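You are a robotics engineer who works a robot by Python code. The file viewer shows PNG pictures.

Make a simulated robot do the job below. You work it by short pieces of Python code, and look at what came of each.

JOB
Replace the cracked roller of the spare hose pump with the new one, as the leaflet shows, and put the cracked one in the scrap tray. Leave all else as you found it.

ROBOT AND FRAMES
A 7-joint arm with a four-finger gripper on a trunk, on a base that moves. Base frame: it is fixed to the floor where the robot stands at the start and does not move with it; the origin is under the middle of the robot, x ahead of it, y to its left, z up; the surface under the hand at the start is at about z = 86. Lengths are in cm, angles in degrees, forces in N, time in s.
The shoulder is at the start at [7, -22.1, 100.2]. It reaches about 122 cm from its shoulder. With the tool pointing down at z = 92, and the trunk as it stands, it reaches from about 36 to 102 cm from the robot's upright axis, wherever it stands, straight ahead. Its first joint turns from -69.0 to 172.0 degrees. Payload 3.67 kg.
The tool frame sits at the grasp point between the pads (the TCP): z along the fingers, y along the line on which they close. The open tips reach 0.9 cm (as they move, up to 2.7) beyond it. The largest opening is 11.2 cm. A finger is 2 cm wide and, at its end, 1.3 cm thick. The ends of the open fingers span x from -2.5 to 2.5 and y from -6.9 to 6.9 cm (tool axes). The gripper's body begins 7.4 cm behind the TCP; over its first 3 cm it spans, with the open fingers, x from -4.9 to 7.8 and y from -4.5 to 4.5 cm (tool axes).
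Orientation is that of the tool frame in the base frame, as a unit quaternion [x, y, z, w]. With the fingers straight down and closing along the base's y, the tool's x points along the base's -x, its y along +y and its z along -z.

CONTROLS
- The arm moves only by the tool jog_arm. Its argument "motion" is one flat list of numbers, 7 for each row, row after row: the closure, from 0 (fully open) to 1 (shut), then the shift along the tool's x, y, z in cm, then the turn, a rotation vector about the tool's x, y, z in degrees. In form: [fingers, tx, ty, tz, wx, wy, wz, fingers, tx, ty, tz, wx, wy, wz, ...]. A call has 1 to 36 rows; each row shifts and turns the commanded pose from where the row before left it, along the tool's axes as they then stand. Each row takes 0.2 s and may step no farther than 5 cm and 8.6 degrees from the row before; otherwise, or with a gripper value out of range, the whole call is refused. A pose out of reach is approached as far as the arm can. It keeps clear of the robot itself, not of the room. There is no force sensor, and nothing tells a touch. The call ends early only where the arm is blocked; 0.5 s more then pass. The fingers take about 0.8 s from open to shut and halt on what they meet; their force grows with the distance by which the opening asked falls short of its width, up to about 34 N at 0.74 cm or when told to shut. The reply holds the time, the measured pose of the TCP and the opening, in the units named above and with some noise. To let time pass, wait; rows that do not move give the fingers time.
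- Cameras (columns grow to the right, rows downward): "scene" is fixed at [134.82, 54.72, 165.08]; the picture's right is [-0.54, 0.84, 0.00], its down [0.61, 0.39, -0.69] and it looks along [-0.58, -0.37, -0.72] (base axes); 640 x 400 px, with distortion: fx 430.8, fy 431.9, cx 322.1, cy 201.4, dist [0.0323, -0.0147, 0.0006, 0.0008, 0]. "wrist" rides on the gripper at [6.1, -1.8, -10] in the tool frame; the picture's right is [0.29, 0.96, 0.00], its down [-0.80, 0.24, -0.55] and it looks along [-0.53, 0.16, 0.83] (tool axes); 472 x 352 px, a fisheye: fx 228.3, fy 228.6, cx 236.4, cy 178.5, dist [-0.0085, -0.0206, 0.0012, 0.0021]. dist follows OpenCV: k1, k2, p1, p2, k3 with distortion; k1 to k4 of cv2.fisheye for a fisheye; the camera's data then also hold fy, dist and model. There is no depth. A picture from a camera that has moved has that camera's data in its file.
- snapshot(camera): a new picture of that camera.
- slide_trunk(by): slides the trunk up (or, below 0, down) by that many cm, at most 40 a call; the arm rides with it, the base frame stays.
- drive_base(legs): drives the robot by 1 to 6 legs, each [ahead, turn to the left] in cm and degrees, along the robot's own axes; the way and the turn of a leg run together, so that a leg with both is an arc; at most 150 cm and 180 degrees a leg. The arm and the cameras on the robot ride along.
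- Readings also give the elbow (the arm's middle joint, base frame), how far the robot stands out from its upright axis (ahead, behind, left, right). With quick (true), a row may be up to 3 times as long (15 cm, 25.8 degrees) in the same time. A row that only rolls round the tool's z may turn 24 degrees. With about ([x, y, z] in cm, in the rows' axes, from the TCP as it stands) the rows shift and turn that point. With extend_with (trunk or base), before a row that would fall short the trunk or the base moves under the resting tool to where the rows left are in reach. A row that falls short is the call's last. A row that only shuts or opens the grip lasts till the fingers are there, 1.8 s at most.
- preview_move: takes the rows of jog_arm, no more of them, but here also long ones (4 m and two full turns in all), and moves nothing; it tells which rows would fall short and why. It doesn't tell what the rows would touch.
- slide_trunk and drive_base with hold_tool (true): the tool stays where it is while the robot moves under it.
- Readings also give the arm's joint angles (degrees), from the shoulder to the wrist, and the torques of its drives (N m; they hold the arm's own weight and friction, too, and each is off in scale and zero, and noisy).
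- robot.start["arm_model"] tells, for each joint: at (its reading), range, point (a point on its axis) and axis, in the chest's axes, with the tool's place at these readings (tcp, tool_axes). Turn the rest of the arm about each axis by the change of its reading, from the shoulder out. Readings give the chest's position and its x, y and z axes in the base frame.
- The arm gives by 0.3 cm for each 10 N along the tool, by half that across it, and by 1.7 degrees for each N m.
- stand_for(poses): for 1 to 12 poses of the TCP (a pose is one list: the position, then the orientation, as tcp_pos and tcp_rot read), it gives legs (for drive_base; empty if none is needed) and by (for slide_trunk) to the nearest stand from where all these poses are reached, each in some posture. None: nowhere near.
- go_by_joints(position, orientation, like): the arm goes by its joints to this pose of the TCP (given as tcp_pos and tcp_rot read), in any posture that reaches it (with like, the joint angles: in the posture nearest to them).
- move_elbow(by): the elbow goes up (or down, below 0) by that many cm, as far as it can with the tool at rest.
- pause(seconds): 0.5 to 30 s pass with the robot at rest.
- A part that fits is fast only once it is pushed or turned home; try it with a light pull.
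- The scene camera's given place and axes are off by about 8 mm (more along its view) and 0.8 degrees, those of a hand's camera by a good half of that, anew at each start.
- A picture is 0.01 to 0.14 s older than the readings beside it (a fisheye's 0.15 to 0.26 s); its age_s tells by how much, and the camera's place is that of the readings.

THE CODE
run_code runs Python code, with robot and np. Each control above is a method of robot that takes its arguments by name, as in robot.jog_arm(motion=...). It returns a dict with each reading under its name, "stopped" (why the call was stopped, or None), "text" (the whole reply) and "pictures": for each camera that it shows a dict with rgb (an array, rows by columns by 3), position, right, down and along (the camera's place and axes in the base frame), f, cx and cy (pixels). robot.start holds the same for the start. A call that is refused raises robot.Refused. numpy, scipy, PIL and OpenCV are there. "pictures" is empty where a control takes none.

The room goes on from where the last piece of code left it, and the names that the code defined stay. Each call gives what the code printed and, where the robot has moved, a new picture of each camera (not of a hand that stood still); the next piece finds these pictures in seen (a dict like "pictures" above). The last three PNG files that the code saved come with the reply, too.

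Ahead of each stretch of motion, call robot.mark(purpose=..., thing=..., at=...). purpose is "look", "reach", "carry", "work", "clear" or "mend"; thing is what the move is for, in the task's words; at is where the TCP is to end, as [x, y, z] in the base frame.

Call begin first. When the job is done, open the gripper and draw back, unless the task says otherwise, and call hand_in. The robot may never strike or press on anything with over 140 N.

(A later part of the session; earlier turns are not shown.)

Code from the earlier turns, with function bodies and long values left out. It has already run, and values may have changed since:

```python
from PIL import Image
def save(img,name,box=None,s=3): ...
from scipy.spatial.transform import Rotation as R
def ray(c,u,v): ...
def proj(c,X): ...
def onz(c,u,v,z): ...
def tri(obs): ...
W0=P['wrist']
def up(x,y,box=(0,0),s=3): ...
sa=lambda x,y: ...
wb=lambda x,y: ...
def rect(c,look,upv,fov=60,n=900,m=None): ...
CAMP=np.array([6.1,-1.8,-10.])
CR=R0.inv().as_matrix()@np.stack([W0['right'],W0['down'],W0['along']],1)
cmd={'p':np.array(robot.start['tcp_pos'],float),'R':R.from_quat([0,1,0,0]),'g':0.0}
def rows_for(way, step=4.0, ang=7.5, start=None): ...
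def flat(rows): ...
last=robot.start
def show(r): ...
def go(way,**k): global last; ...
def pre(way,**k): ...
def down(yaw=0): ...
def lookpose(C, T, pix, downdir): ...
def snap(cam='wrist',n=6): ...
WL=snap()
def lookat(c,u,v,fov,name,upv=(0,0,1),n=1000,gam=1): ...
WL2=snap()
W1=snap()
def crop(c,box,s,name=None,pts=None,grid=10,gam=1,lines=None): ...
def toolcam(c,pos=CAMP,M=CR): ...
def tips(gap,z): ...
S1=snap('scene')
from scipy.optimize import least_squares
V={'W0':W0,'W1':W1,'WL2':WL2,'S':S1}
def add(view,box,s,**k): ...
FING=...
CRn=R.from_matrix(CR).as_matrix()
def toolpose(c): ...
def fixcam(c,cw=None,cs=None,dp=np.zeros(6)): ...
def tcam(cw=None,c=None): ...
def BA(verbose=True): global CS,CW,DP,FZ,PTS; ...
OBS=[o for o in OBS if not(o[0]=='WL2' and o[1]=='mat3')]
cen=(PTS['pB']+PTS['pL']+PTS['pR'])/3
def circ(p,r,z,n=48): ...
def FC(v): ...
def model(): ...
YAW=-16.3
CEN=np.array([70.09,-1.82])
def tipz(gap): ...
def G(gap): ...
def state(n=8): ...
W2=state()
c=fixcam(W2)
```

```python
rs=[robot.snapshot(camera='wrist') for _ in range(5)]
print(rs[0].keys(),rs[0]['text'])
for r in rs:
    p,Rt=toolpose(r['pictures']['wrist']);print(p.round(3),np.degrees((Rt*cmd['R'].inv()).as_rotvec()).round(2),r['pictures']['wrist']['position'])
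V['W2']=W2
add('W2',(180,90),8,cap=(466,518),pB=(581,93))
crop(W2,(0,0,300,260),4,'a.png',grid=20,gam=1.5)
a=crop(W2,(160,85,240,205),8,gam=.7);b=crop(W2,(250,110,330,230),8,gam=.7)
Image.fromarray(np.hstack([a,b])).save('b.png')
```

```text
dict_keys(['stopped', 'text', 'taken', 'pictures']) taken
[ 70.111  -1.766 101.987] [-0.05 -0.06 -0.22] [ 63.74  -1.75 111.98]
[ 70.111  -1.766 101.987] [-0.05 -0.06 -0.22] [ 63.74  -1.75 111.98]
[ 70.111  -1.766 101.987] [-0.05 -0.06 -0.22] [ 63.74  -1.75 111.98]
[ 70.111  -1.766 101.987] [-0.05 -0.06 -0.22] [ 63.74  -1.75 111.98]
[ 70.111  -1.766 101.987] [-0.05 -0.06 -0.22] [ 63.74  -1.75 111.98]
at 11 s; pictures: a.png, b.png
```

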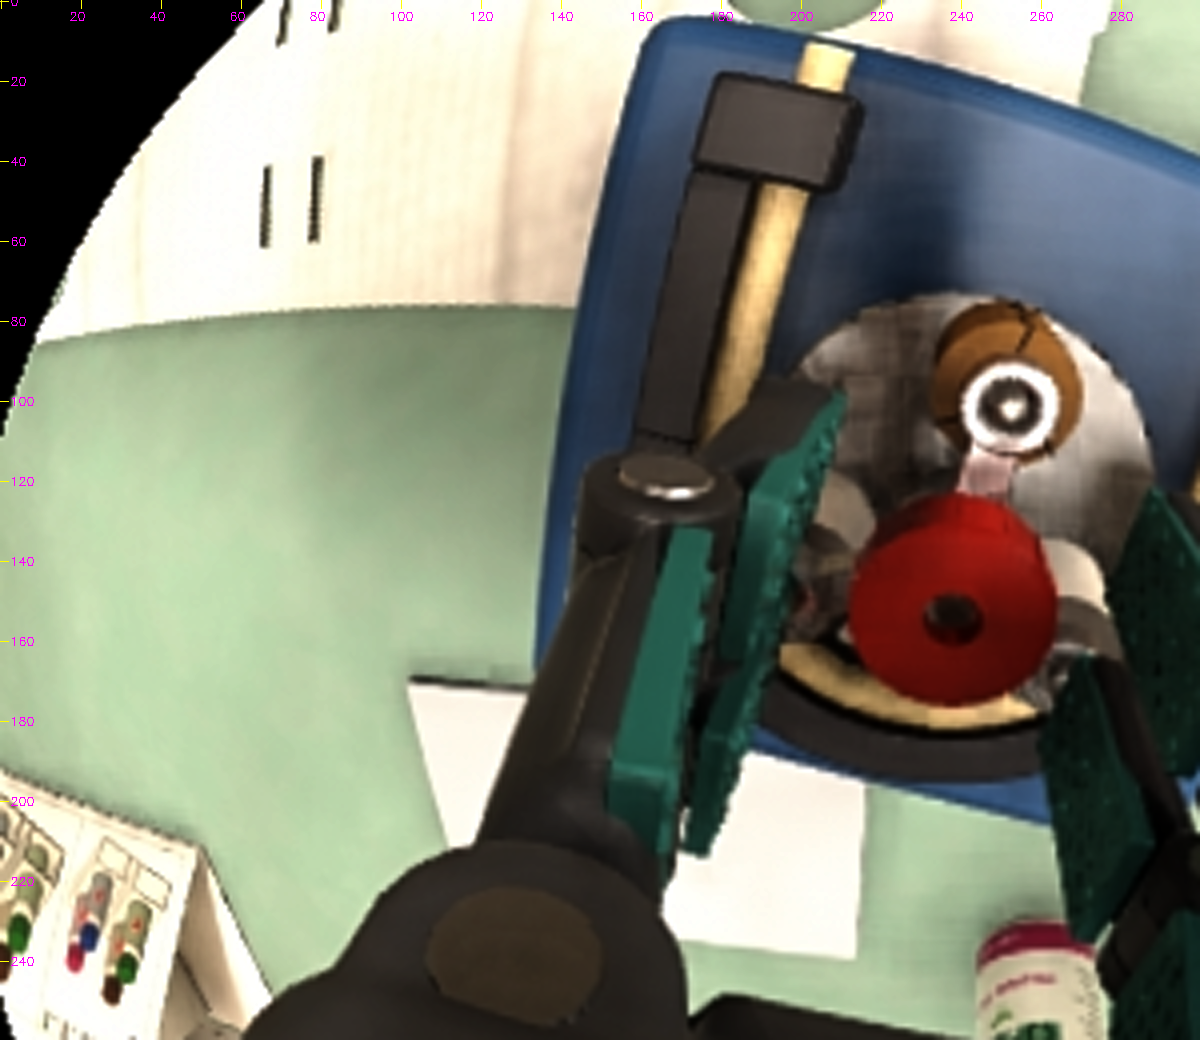

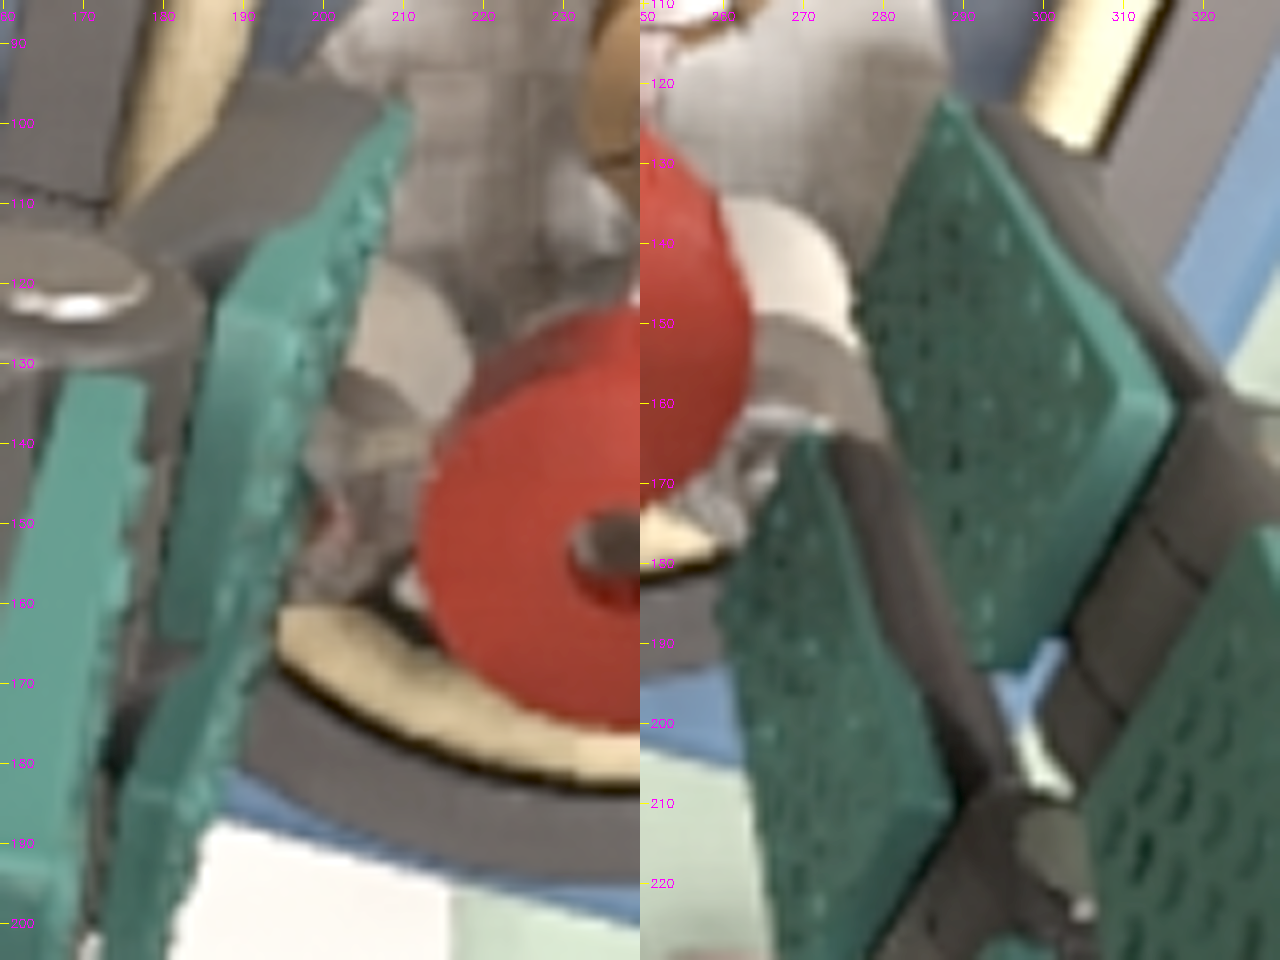

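```python
add('W2',(0,0),4,sC=(266,207),sD=(316,199),mat3=(856,958),mat1=(408,682),oc=(199,847),cl1=(838,192),cl2=(862,102))
N=(np.nan,np.nan)
FING.append((4.62,[(211.2,97.0),N,N,N,(287.3,121.0),(276.2,148.3),(269.5,163.3),(258.8,185.5)]))
def blend(c,tcp,rot):
    # average the picture's own pose with the reply's reading
    p,Rt=toolpose(c);p2=(p+np.array(tcp))/2;R2=R.from_quat([Rt.as_quat(),rot]).mean()
    print('cam-read',(p-np.array(tcp)).round(2),np.degrees((Rt*R.from_quat(rot).inv()).as_rotvec()).round(2))
    M=R2.as_matrix()@CRn;d=dict(c);d.update(position=p2+R2.apply(CAMP),right=M[:,0],down=M[:,1],along=M[:,2]);return d
V['W0']=blend(W0,[54.45,-11.12,111.52],[0,1,.001,.001])
V['W1']=blend(W1,[68.84,-2.17,108.43],[0.157, 0.988, 0.004, 0.001])
V['WL2']=blend(WL2,[65.33, 28.13, 110.18],[0.131, 0.933, 0.058, 0.331])
V['W2']=blend(W2,last['tcp_pos'],last['tcp_rot'])
BA()
def pose_of(v):
    p,Rt=toolpose(V[v]);dp=DP.get(v,np.zeros(6));return p+dp[:3],R.from_rotvec(np.radians(dp[3:]))*Rt
p,Rt=pose_of('W2');print(p,'cap in tool',Rt.inv().apply(PTS['cap']-p).round(2))
```

```text
cam-read [ 0.02 -0.07  0.01] [-0.  0.  0.]
cam-read [0.04 0.01 0.12] [ 0.09 -0.19 -0.03]
cam-read [0.01 0.03 0.02] [ 0.03 -0.24  0.21]
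cam-read [0.04 0.1  0.15] [ 0.05 -0.19 -0.08]
cw [-0.25 -0.05 -0.16 -0.11 -0.27 -0.4 ] sd [0.06 0.04 0.09 0.15 0.23 0.11] 
cs [ 0.13 -0.6   0.05  0.47  0.02 -0.34] fx [2.47 0.53 0.04] fz [0.89 2.48 2.72] cost 20.462959865150292
c2 [ 58.84 -40.19  85.83]
cap [ 70.07  -1.81 100.39]
cl1 [64.14 -3.79 96.44]
cl2 [62.54 -3.4  96.32]
mat1 [ 79.87 -22.2   86.33]
mat3 [93.41 -5.45 86.4 ]
new [ 86.6  -13.82  89.15]
oc [ 90.57 -42.22  85.8 ]
pB [67.35 -0.99 98.68]
pL [70.78 -4.55 98.53]
pR [72.08  0.13 98.65]
pc [ 61.36 -48.37  85.93]
sA [ 53.97 -23.5   86.16]
sB [ 54.36 -21.07  86.2 ]
sC [ 61.31 -24.7   86.05]
sD [ 61.67 -22.34  86.04]
[('W0', 'cl1', [1.0, -0.2])]
[ 0.6  0.1 -0.1 -0.8 -0.   0.1 -0.2 -0.4  0.4 -0.1 -0.2  0.3  0.1 -0.3
 -0.1  0.8  0.2 -0.   0.1 -0.3  0.1  0.3 -0.6  0.5  0.1 -0.2 -0.1 -0.3
  0.1 -0.2  0.2  0.1 -0.3  1.   0.   0.   0.   0.   0.   0.  -0.3  0.2
 -0.8  0.2 -0.1 -0.9  0.4  0.1]
{'W0': array([-0.03,  0.02, -0.01,  0.04,  0.05,  0.08]), 'W1': array([ 0.12, -0.  ,  0.01, -0.02, -0.11, -0.05]), 'WL2': array([-0.01, -0.  , -0.  ,  0.01,  0.01, -0.01]), 'W2': array([-0.01, -0.02,  0.  , -0.04,  0.06,  0.05])}
[ 70.0832578   -1.83454247 101.91790835] cap in tool [0.01 0.02 1.52]
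at 11 s; pictures: none, as the robot has not moved
```

```python
robot.mark(purpose='work',thing='red cap',at=[70.1,-1.8,104.8])
r=go([(cmd['p'],None,G(2.0))])
W3=state();V3=blend(W3,r['tcp_pos'],r['tcp_rot'])
r=go([([*CEN,103.05],None,None,.4),([*CEN,104.85],None,None,.9)])
W4=state();V4=blend(W4,r['tcp_pos'],r['tcp_rot'])
a=crop(W3,(185,70,305,210),6);b=crop(W4,(185,70,305,210),6)
Image.fromarray(np.hstack([a,b])).save('a.png')
crop(snap('scene'),(225,95,325,205),9,'b.png');
```

```text
t 11.3 stop None tcp [70.07, -1.9, 101.86] rot [0.143, 0.99, -0.001, -0.001] gap 2.76
 err [-0.02 -0.08  0.01] [-0.1   0.13 -0.14] q [122.9, 28.8, 73.9, 99.2, -61.7, -86.9, 81.9] tq [40.16, -4.1, 18.75, -5.02, 0.37, 0.61, 0.04] elb [47.16, -43.89, 125.09]
pose [ 70.11  -1.8  102.01] [0. 0. 0.] sd [0. 0. 0.] rot err [-0.05 -0.07 -0.2 ] gap 0 tq 0
cam-read [0.04 0.1  0.15] [ 0.05 -0.2  -0.06]
t 13.6 stop None tcp [70.02, -1.84, 105.14] rot [0.143, 0.99, 0.001, -0.001] gap 2.76
 err [-0.07 -0.02  0.29] [ 0.13  0.1  -0.14] q [123.7, 28.8, 76.2, 97.9, -60.6, -89.6, 81.8] tq [56.49, 2.53, 30.9, -11.12, -0.18, 0.08, 0.15] elb [46.78, -44.07, 125.88]
pose [ 69.94  -1.81 105.18] [0. 0. 0.] sd [0. 0. 0.] rot err [ 0.2  -0.15 -0.11] gap 0 tq 0
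cam-read [-0.08  0.03  0.04] [ 0.07 -0.25  0.03]
at 14 s; pictures: scene, wrist, a.png, b.png
```

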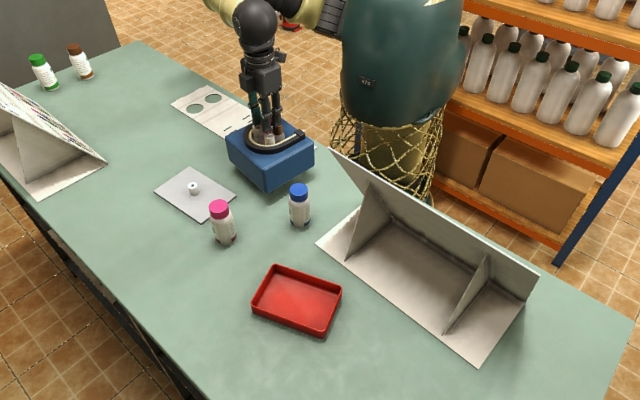

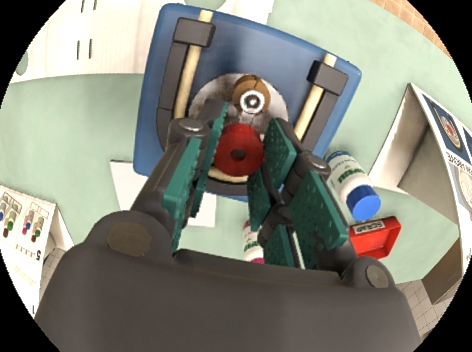

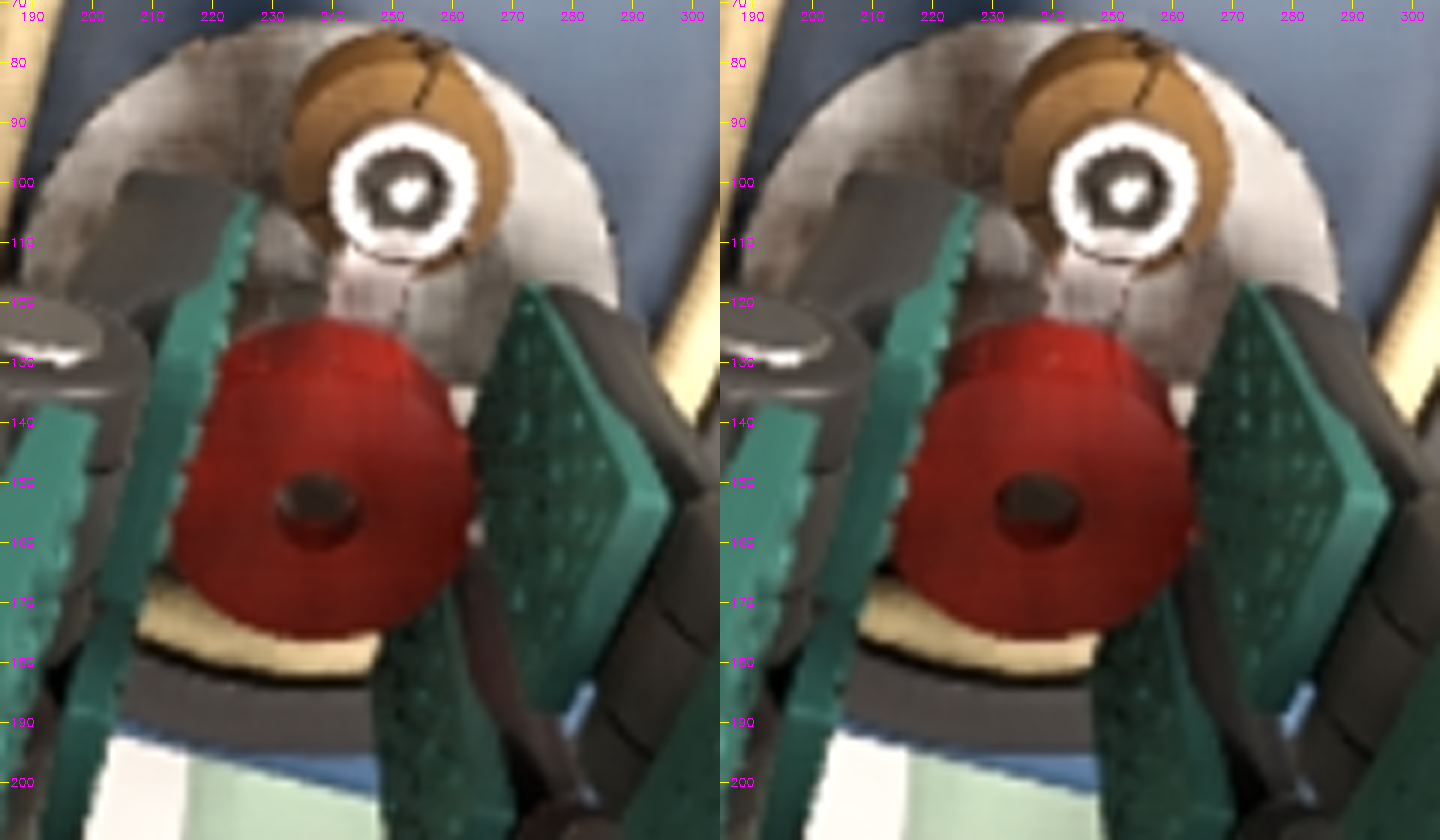

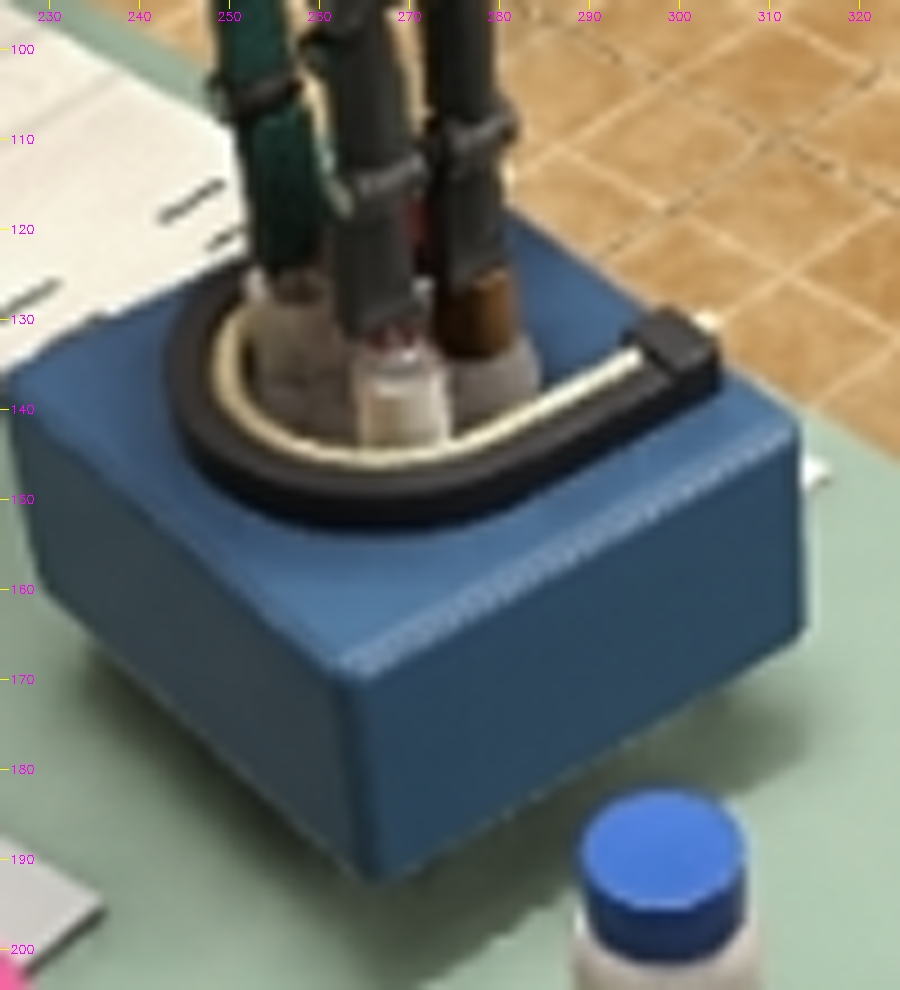

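```python
AM=robot.start['arm_model']
def jac(q):
    T=np.eye(4);ax=[];pt=[]
    for i in range(7):
        a=np.array(AM['axis'][i]);p=np.array(AM['point'][i])
        ax.append(T[:3,:3]@a);pt.append(T[:3,:3]@p+T[:3,3])
        Rm=R.from_rotvec(a/np.linalg.norm(a)*np.radians(q[i]-AM['at'][i])).as_matrix();M=np.eye(4);M[:3,:3]=Rm;M[:3,3]=p-Rm@p;T=T@M
    t=T[:3,:3]@np.array(AM['tcp'])+T[:3,3]
    return np.array([np.r_[np.cross(a,(t-p)/100),a] for a,p in zip(ax,pt)]),t
J,t=jac(last['joint angles']);print(J.round(3),t)
d=np.array(last['joint torques'])-np.array([40.22,-3.4,18.5,-5.4,0.1,0.45,0.06]);print(d, d/J[:,2])
lookat(WL2,403,80,24,'a.png',gam=2)
lookat(WL,318,75,24,'b.png',gam=1.5)
lookat(WL2,255,75,48,'c.png',gam=1.5)
```

```text
[[-0.048  0.     0.627  0.    -1.     0.   ]
 [ 0.17  -0.548  0.113  0.555 -0.    -0.832]
 [-0.123  0.27   0.451  0.729 -0.482  0.486]
 [-0.412  0.108 -0.236 -0.443  0.209  0.872]
 [-0.201  0.092  0.     0.417  0.909 -0.007]
 [ 0.092  0.201  0.     0.909 -0.417 -0.001]
 [ 0.    -0.    -0.    -0.001  0.001 -1.   ]] [69.68788214 -1.70625803  4.85540356]
[16.27  5.93 12.4  -5.72 -0.28 -0.37  0.09] [ 2.59498398e+01  5.22922618e+01  2.75103345e+01  2.42821484e+01
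 -1.21902625e+03 -2.97694335e+03 -1.46421587e+06]
at 14 s; pictures: a.png, b.png, c.png
```

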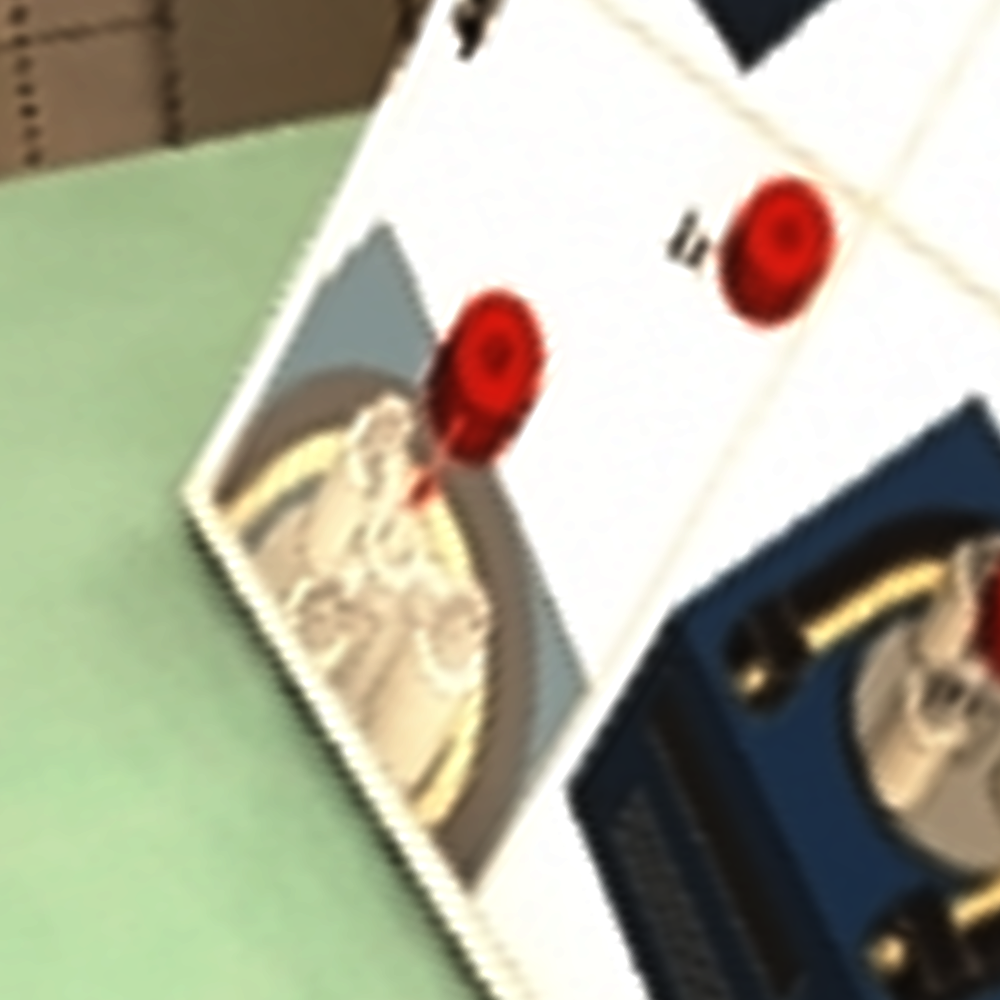

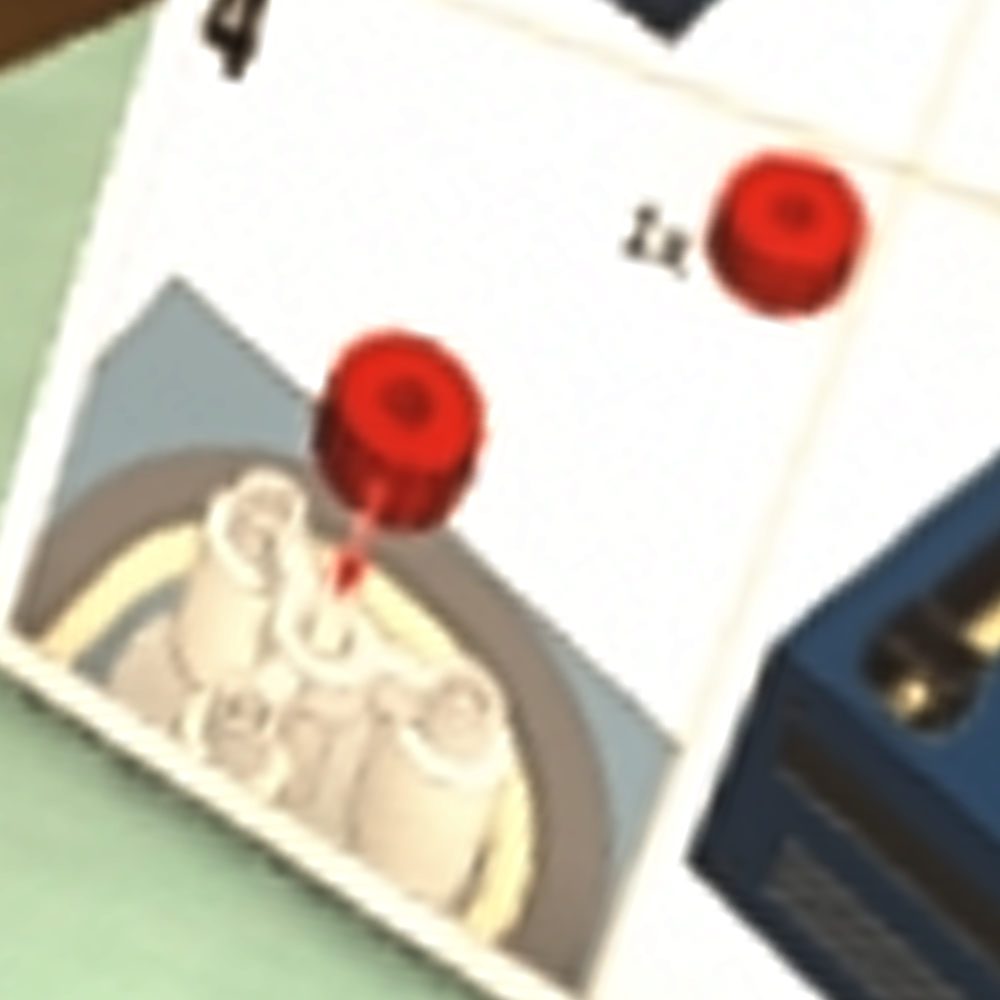

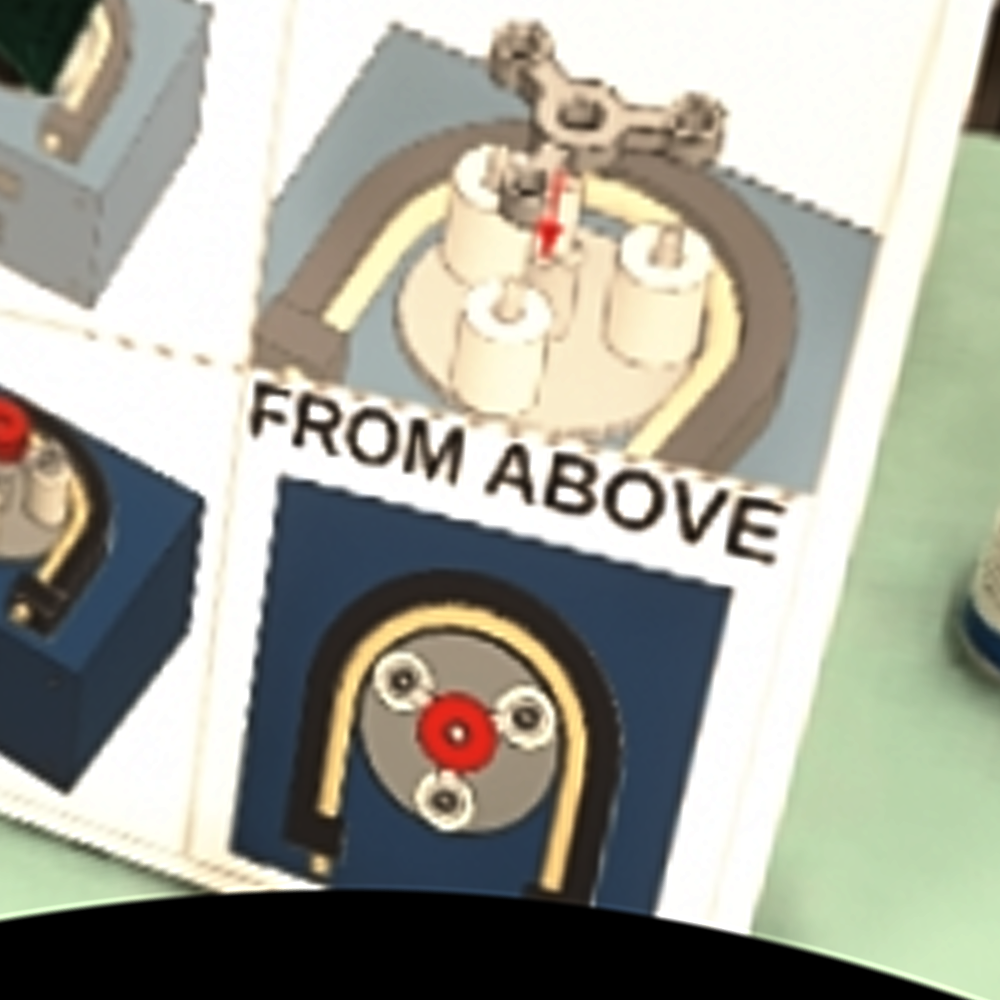

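```python
robot.mark(purpose='mend',thing='hose pump',at=[70.1,-1.8,101.85])
r=go([([*CEN,102.45],None,None,.8),([*CEN,101.85],None,None,.2)])
W5=state()
robot.mark(purpose='work',thing='red cap',at=[70.1,-1.8,101.85])
r=go([([*CEN,101.85],down(YAW+20),None)],ang=5)
W6=state()
a=crop(W5,(185,70,305,210),6);b=crop(W6,(185,70,305,210),6)
Image.fromarray(np.hstack([a,b])).save('a.png')
S2=snap('scene')
Image.fromarray(np.hstack([crop(S1,(220,105,325,210),7),crop(S2,(220,105,325,210),7)])).save('b.png')
```

```text
t 15.5 stop None tcp [69.85, -1.94, 101.97] rot [0.143, 0.99, 0.0, -0.002] gap 2.76
 err [-0.24 -0.12  0.12] [ 0.03  0.23 -0.14] q [122.9, 29.1, 74.5, 99.6, -61.7, -87.2, 82.3] tq [55.18, 0.2, 30.05, -10.06, 0.0, -0.06, 0.0] elb [47.09, -44.45, 125.1]
pose [ 69.92  -1.87 102.07] [0. 0. 0.] sd [0. 0. 0.] rot err [ 0.18  0.02 -0.13] gap 0 tq 0
t 16.7 stop None tcp [69.89, -1.88, 102.09] rot [-0.032, 0.999, 0.0, -0.001] gap 2.76
 err [-0.2  -0.06  0.24] [-0.    0.11 -0.03] q [120.8, 29.5, 77.2, 99.6, -63.3, -88.9, 63.2] tq [56.94, 0.68, 31.67, -9.81, -0.12, 0.39, 0.06] elb [47.83, -44.67, 123.87]
pose [ 69.92  -1.83 102.11] [0. 0. 0.] sd [0. 0. 0.] rot err [ 0.21 -0.12 -0.06] gap 0 tq 0
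at 17 s; pictures: scene, wrist, a.png, b.png
```

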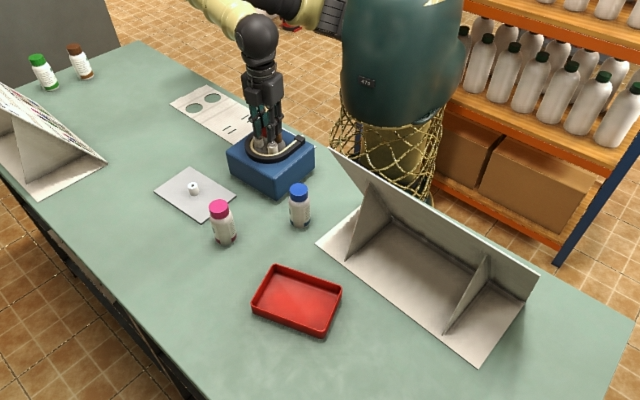

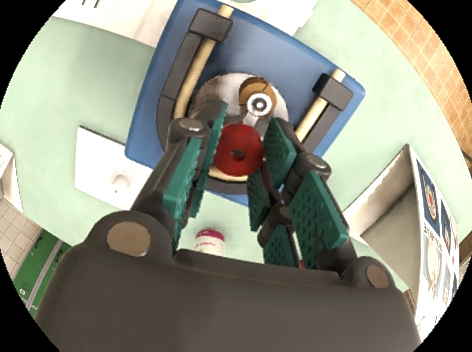

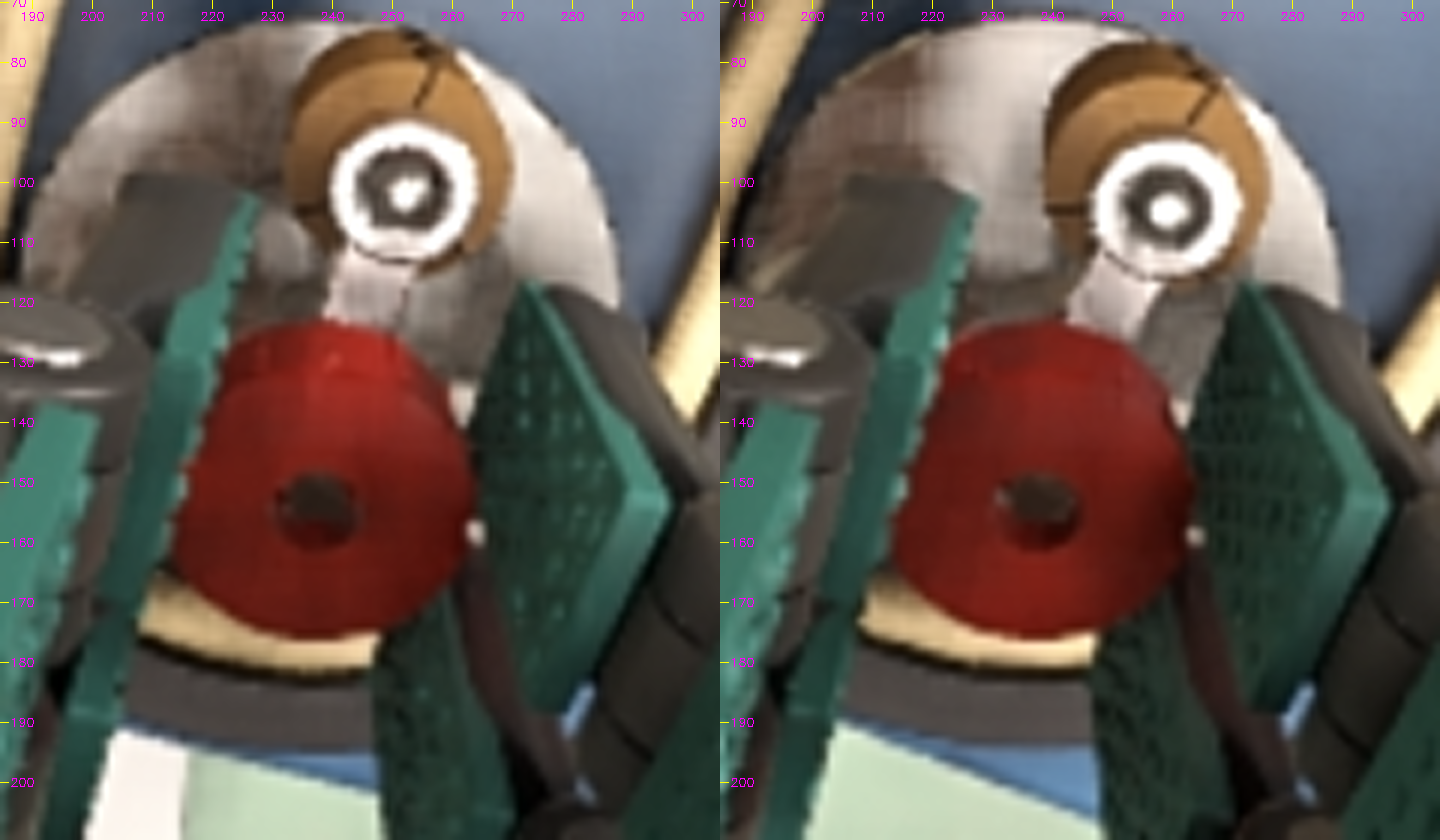

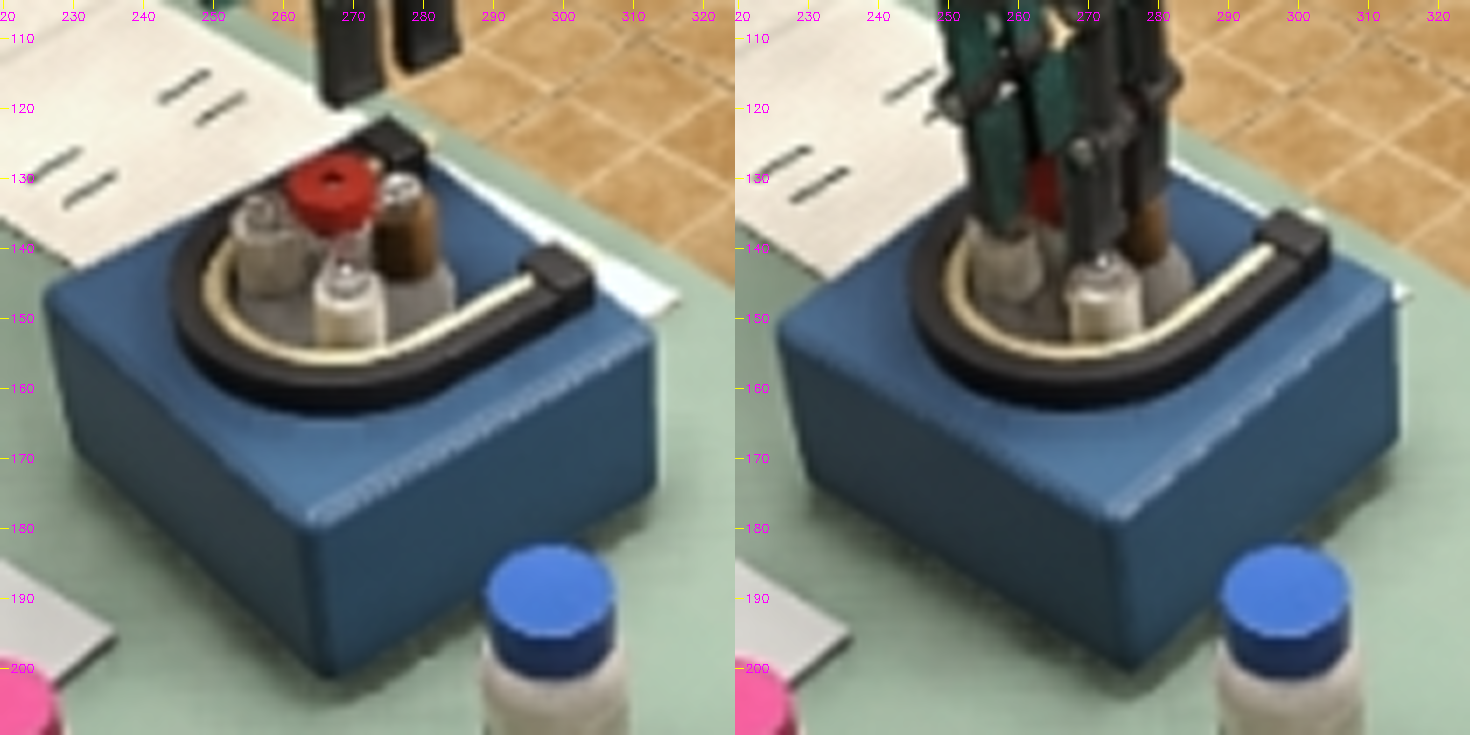

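```python
robot.mark(purpose='mend',thing='hose pump',at=[70.1,-1.8,101.8])
r=go([([*CEN,101.35],None,None,.25)])
W7=state()
print(jac(r['joint angles'])[0][:4,2].round(3))
a=crop(W6,(185,70,305,210),6);b=crop(W7,(185,70,305,210),6)
Image.fromarray(np.hstack([a,b])).save('a.png')
```

```text
t 17.4 stop None tcp [69.79, -1.95, 101.88] rot [-0.031, 1.0, 0.001, -0.001] gap 2.76
 err [-0.3  -0.13  0.53] [ 0.11  0.12 -0.15] q [120.9, 29.6, 77.0, 99.8, -63.4, -88.6, 63.3] tq [51.93, -0.56, 27.32, -9.48, -0.74, 1.27, 0.06] elb [47.91, -44.86, 123.75]
pose [ 69.88  -1.9  102.07] [0. 0. 0.] sd [0. 0. 0.] rot err [ 0.27 -0.27 -0.19] gap 0 tq 0
[ 0.627  0.104  0.461 -0.217]
at 17 s; pictures: scene, wrist, a.png
```

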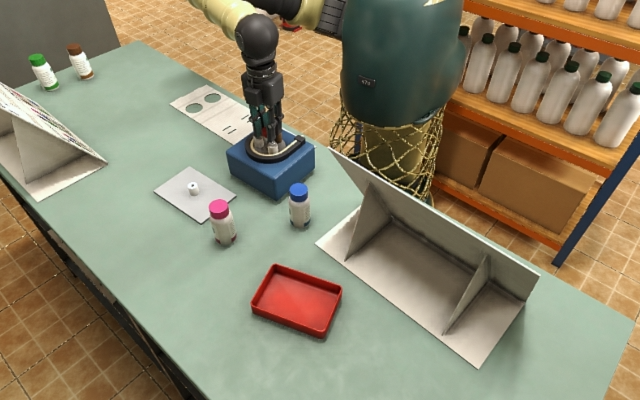

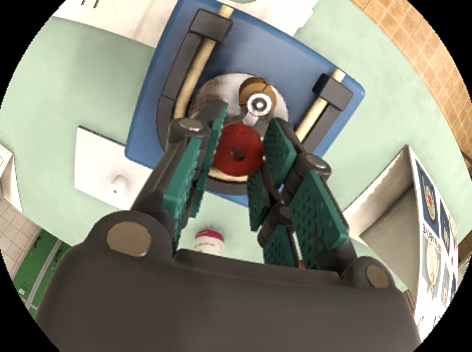

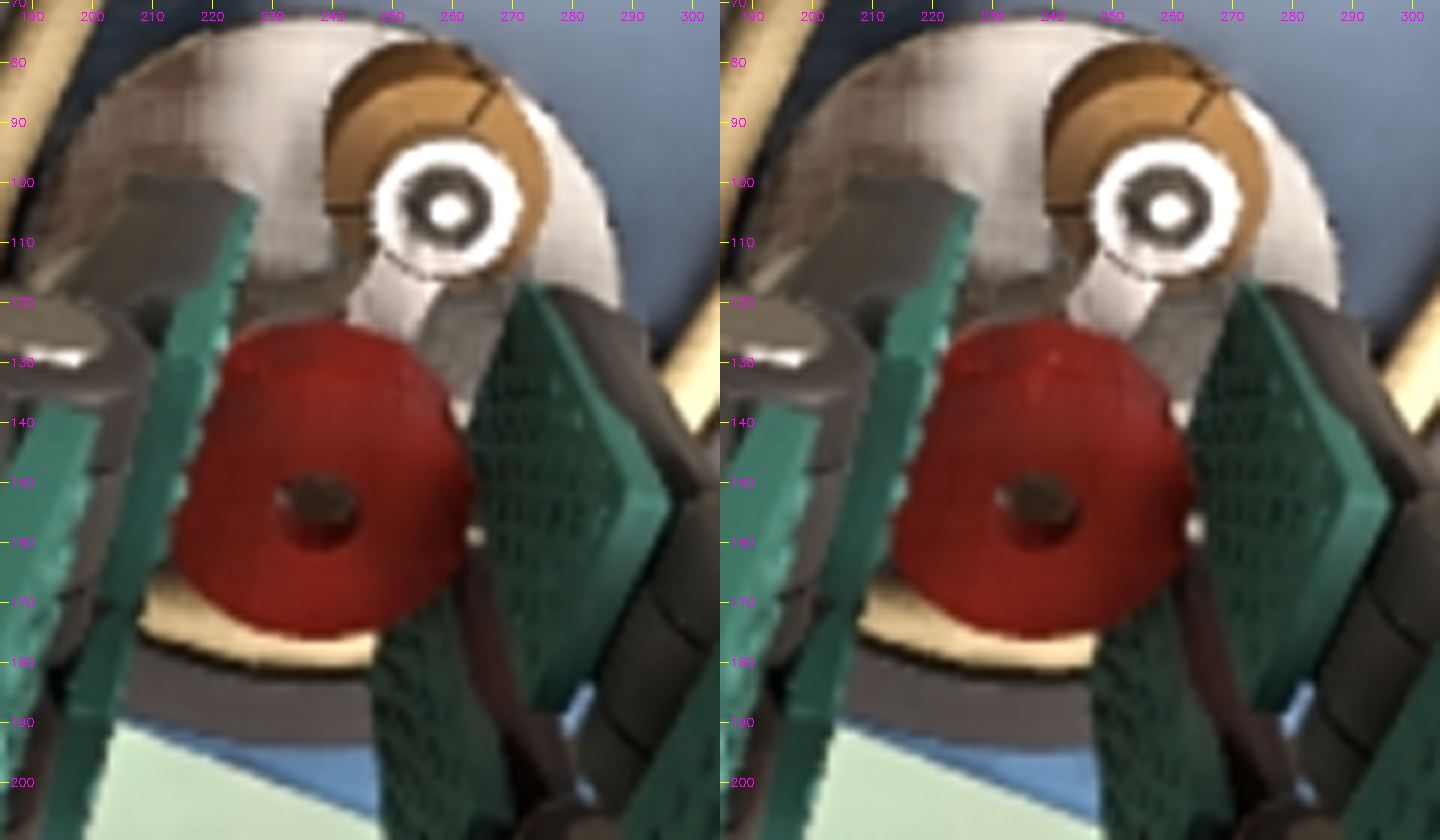

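```python
robot.mark(purpose='work',thing='red cap',at=[70.1,-1.8,101.9])
r=go([([*CEN,100.9],None,None,.25),([*CEN,100.9],down(YAW+60),None)],ang=8)
W8=state()
a=crop(W7,(185,70,305,210),6);b=crop(W8,(185,70,305,210),6)
Image.fromarray(np.hstack([a,b])).save('a.png')
S3=snap('scene')
Image.fromarray(np.hstack([crop(S2,(220,105,325,210),7),crop(S3,(220,105,325,210),7)])).save('b.png')
```

```text
t 19.2 stop None tcp [69.71, -1.83, 101.91] rot [-0.371, 0.928, 0.0, 0.002] gap 2.76
 err [-0.38 -0.01  1.01] [ 0.09 -0.21 -0.12] q [117.2, 30.2, 82.0, 99.9, -66.1, -91.8, 24.8] tq [45.17, -1.11, 22.88, -7.9, -1.54, 0.94, 0.22] elb [48.88, -45.04, 120.81]
pose [ 69.76  -1.86 102.02] [0. 0. 0.] sd [0. 0. 0.] rot err [ 0.2  -0.11 -0.12] gap 0 tq 0
at 19 s; pictures: scene, wrist, a.png, b.png
```

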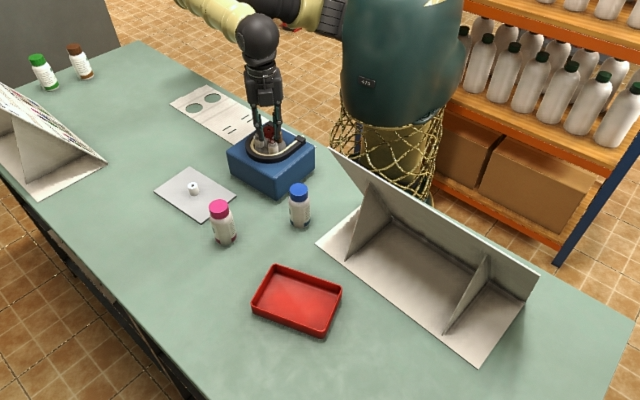

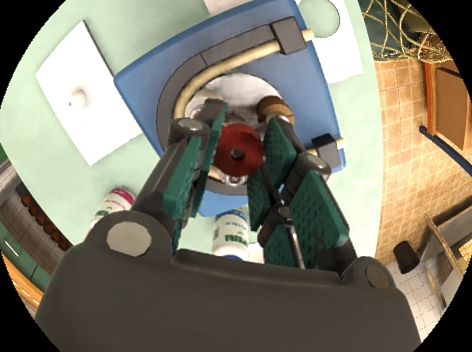

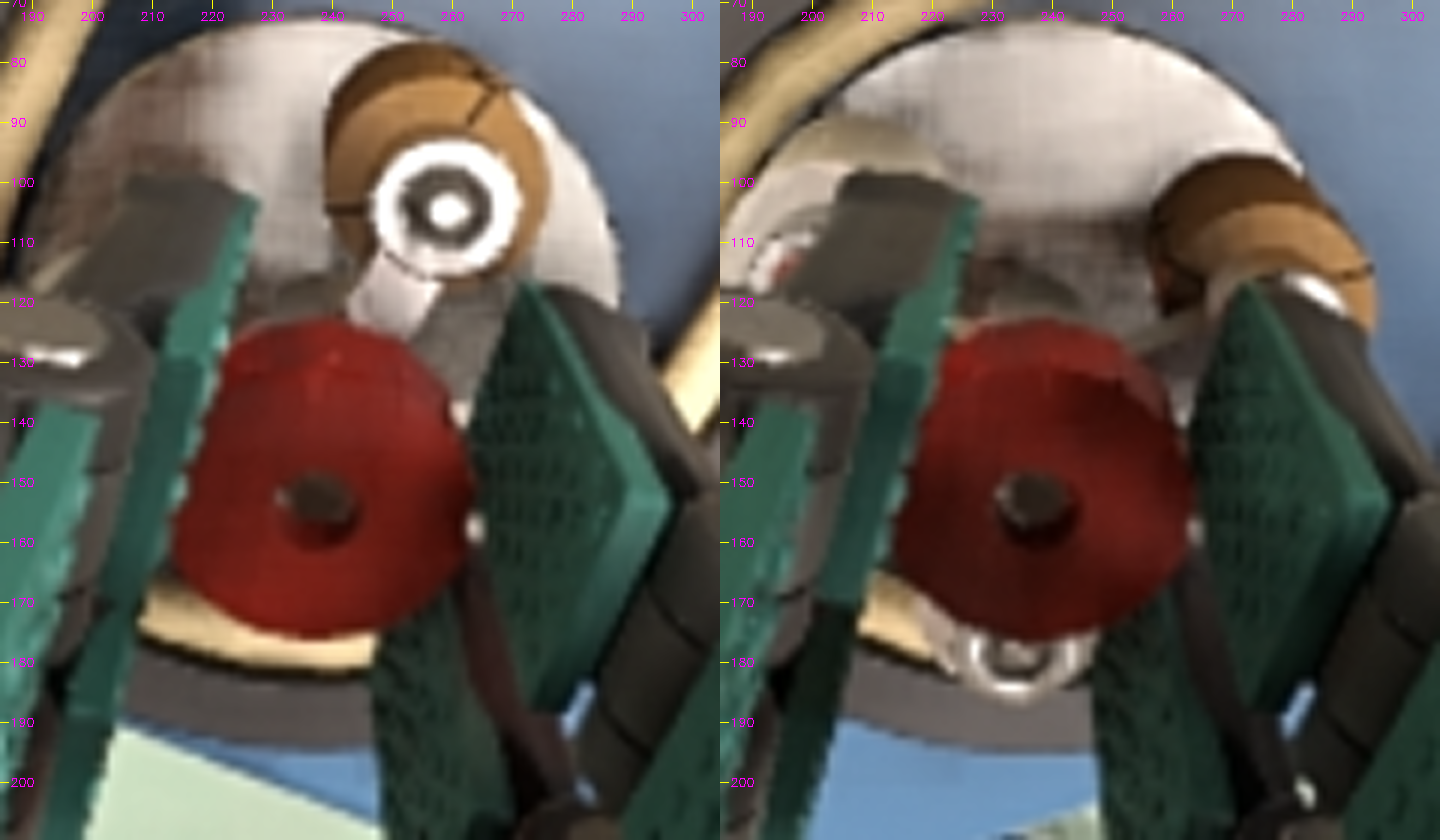

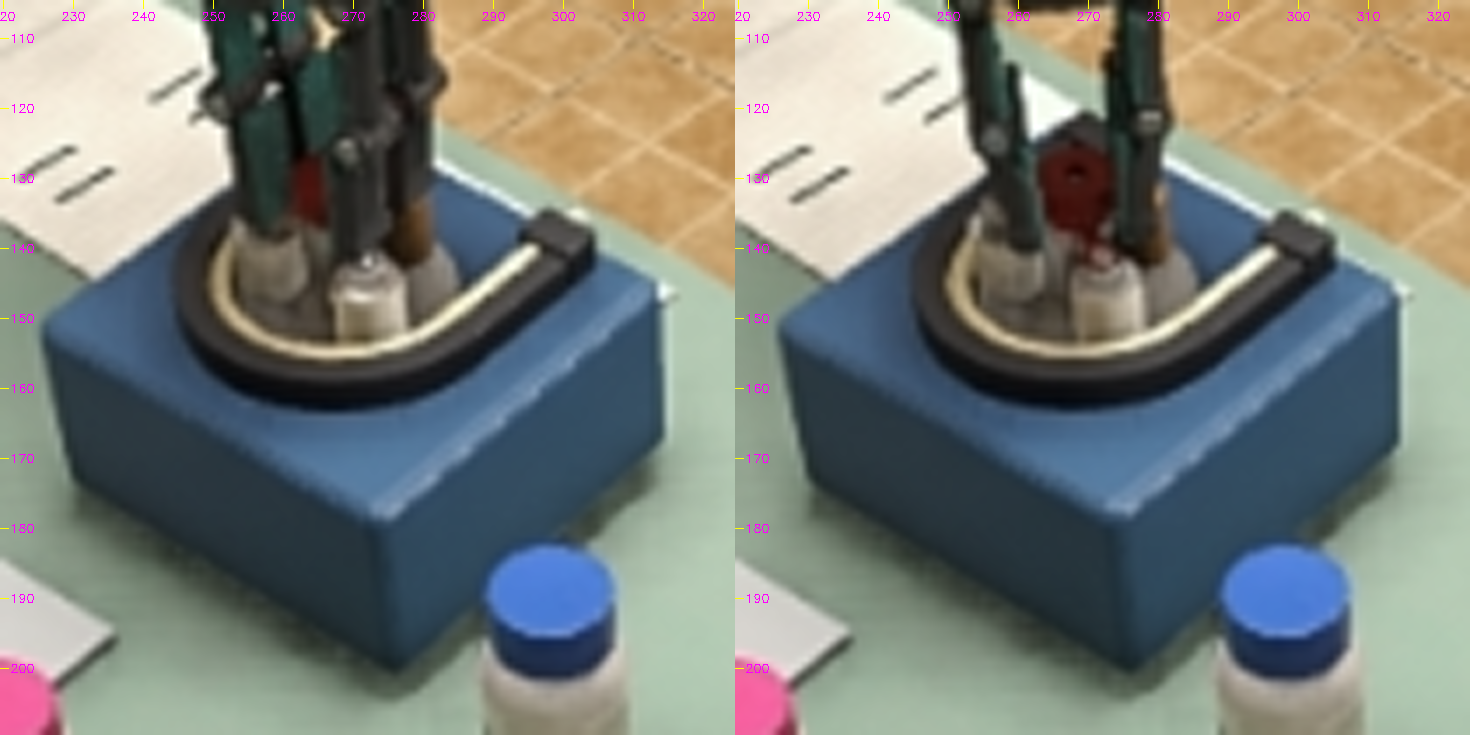

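```python
def wrench(r,base=np.array([41.,-3,18.3,-5.8,-.1,.15,.08])):
    J,_=jac(r['joint angles']);d=np.array(r['joint torques'])-base
    w=np.array([1/1.5,1/1.5,1/1.,1/.8,1/.2,1/.2,1/.1])
    F=np.linalg.lstsq(J[:,:3]*w[:,None],d*w,rcond=None)[0];return F.round(1)
print(wrench(last))
def roll(deg,g=None,per=20):
    # yaw (left positive) about the tool's own axis
    global last
    g=cmd['g'] if g is None else g
    n=int(np.ceil(abs(deg)/per));return [[g,0,0,0,0,0,-deg/n]]*n
def run(rows):
    global last
    r=robot.jog_arm(motion=flat(rows))
    for w in rows:
        cmd['p']=cmd['p']+cmd['R'].apply(w[1:4]);cmd['R']=cmd['R']*R.from_rotvec(np.radians(w[4:7]));cmd['g']=w[0]
    last=r;show(r)
    if r['stopped']: print(r['text'])
    return r
rows,_=rows_for([([69.92,-1.83,100.9],None,None)])
r=run(rows+roll(120,per=15));print(wrench(r))
W9=state()
a=crop(W8,(185,70,305,210),6);b=crop(W9,(185,70,305,210),6)
Image.fromarray(np.hstack([a,b])).save('a.png')
S4=snap('scene')
Image.fromarray(np.hstack([crop(S3,(220,105,325,210),7),crop(S4,(220,105,325,210),7)])).save('b.png')
Image.fromarray(np.hstack([crop(w,(222,138,254,170),14,gam=.6,grid=5) for w in (W3,W8,W9)])).save('c.png')
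```

```text
[6.3 1.3 7.5]
t 21.4 stop None tcp [69.66, -1.84, 101.95] rot [0.99, -0.142, -0.001, -0.001] gap 2.76
 err [-0.26 -0.01  1.05] [ 0.13  0.1  -0.03] q [109.4, 30.5, 91.8, 99.9, -71.2, -98.5, -92.6] tq [42.98, -3.28, 20.39, -3.09, -0.1, 0.53, 0.13] elb [50.89, -45.21, 115.72]
[-0.7  1.9  2. ]
pose [ 69.57  -1.77 102.05] [0. 0. 0.] sd [0. 0. 0.] rot err [-0.02  0.41 -0.12] gap 0 tq 0
at 21 s; pictures: scene, wrist, a.png, b.png, c.png
```

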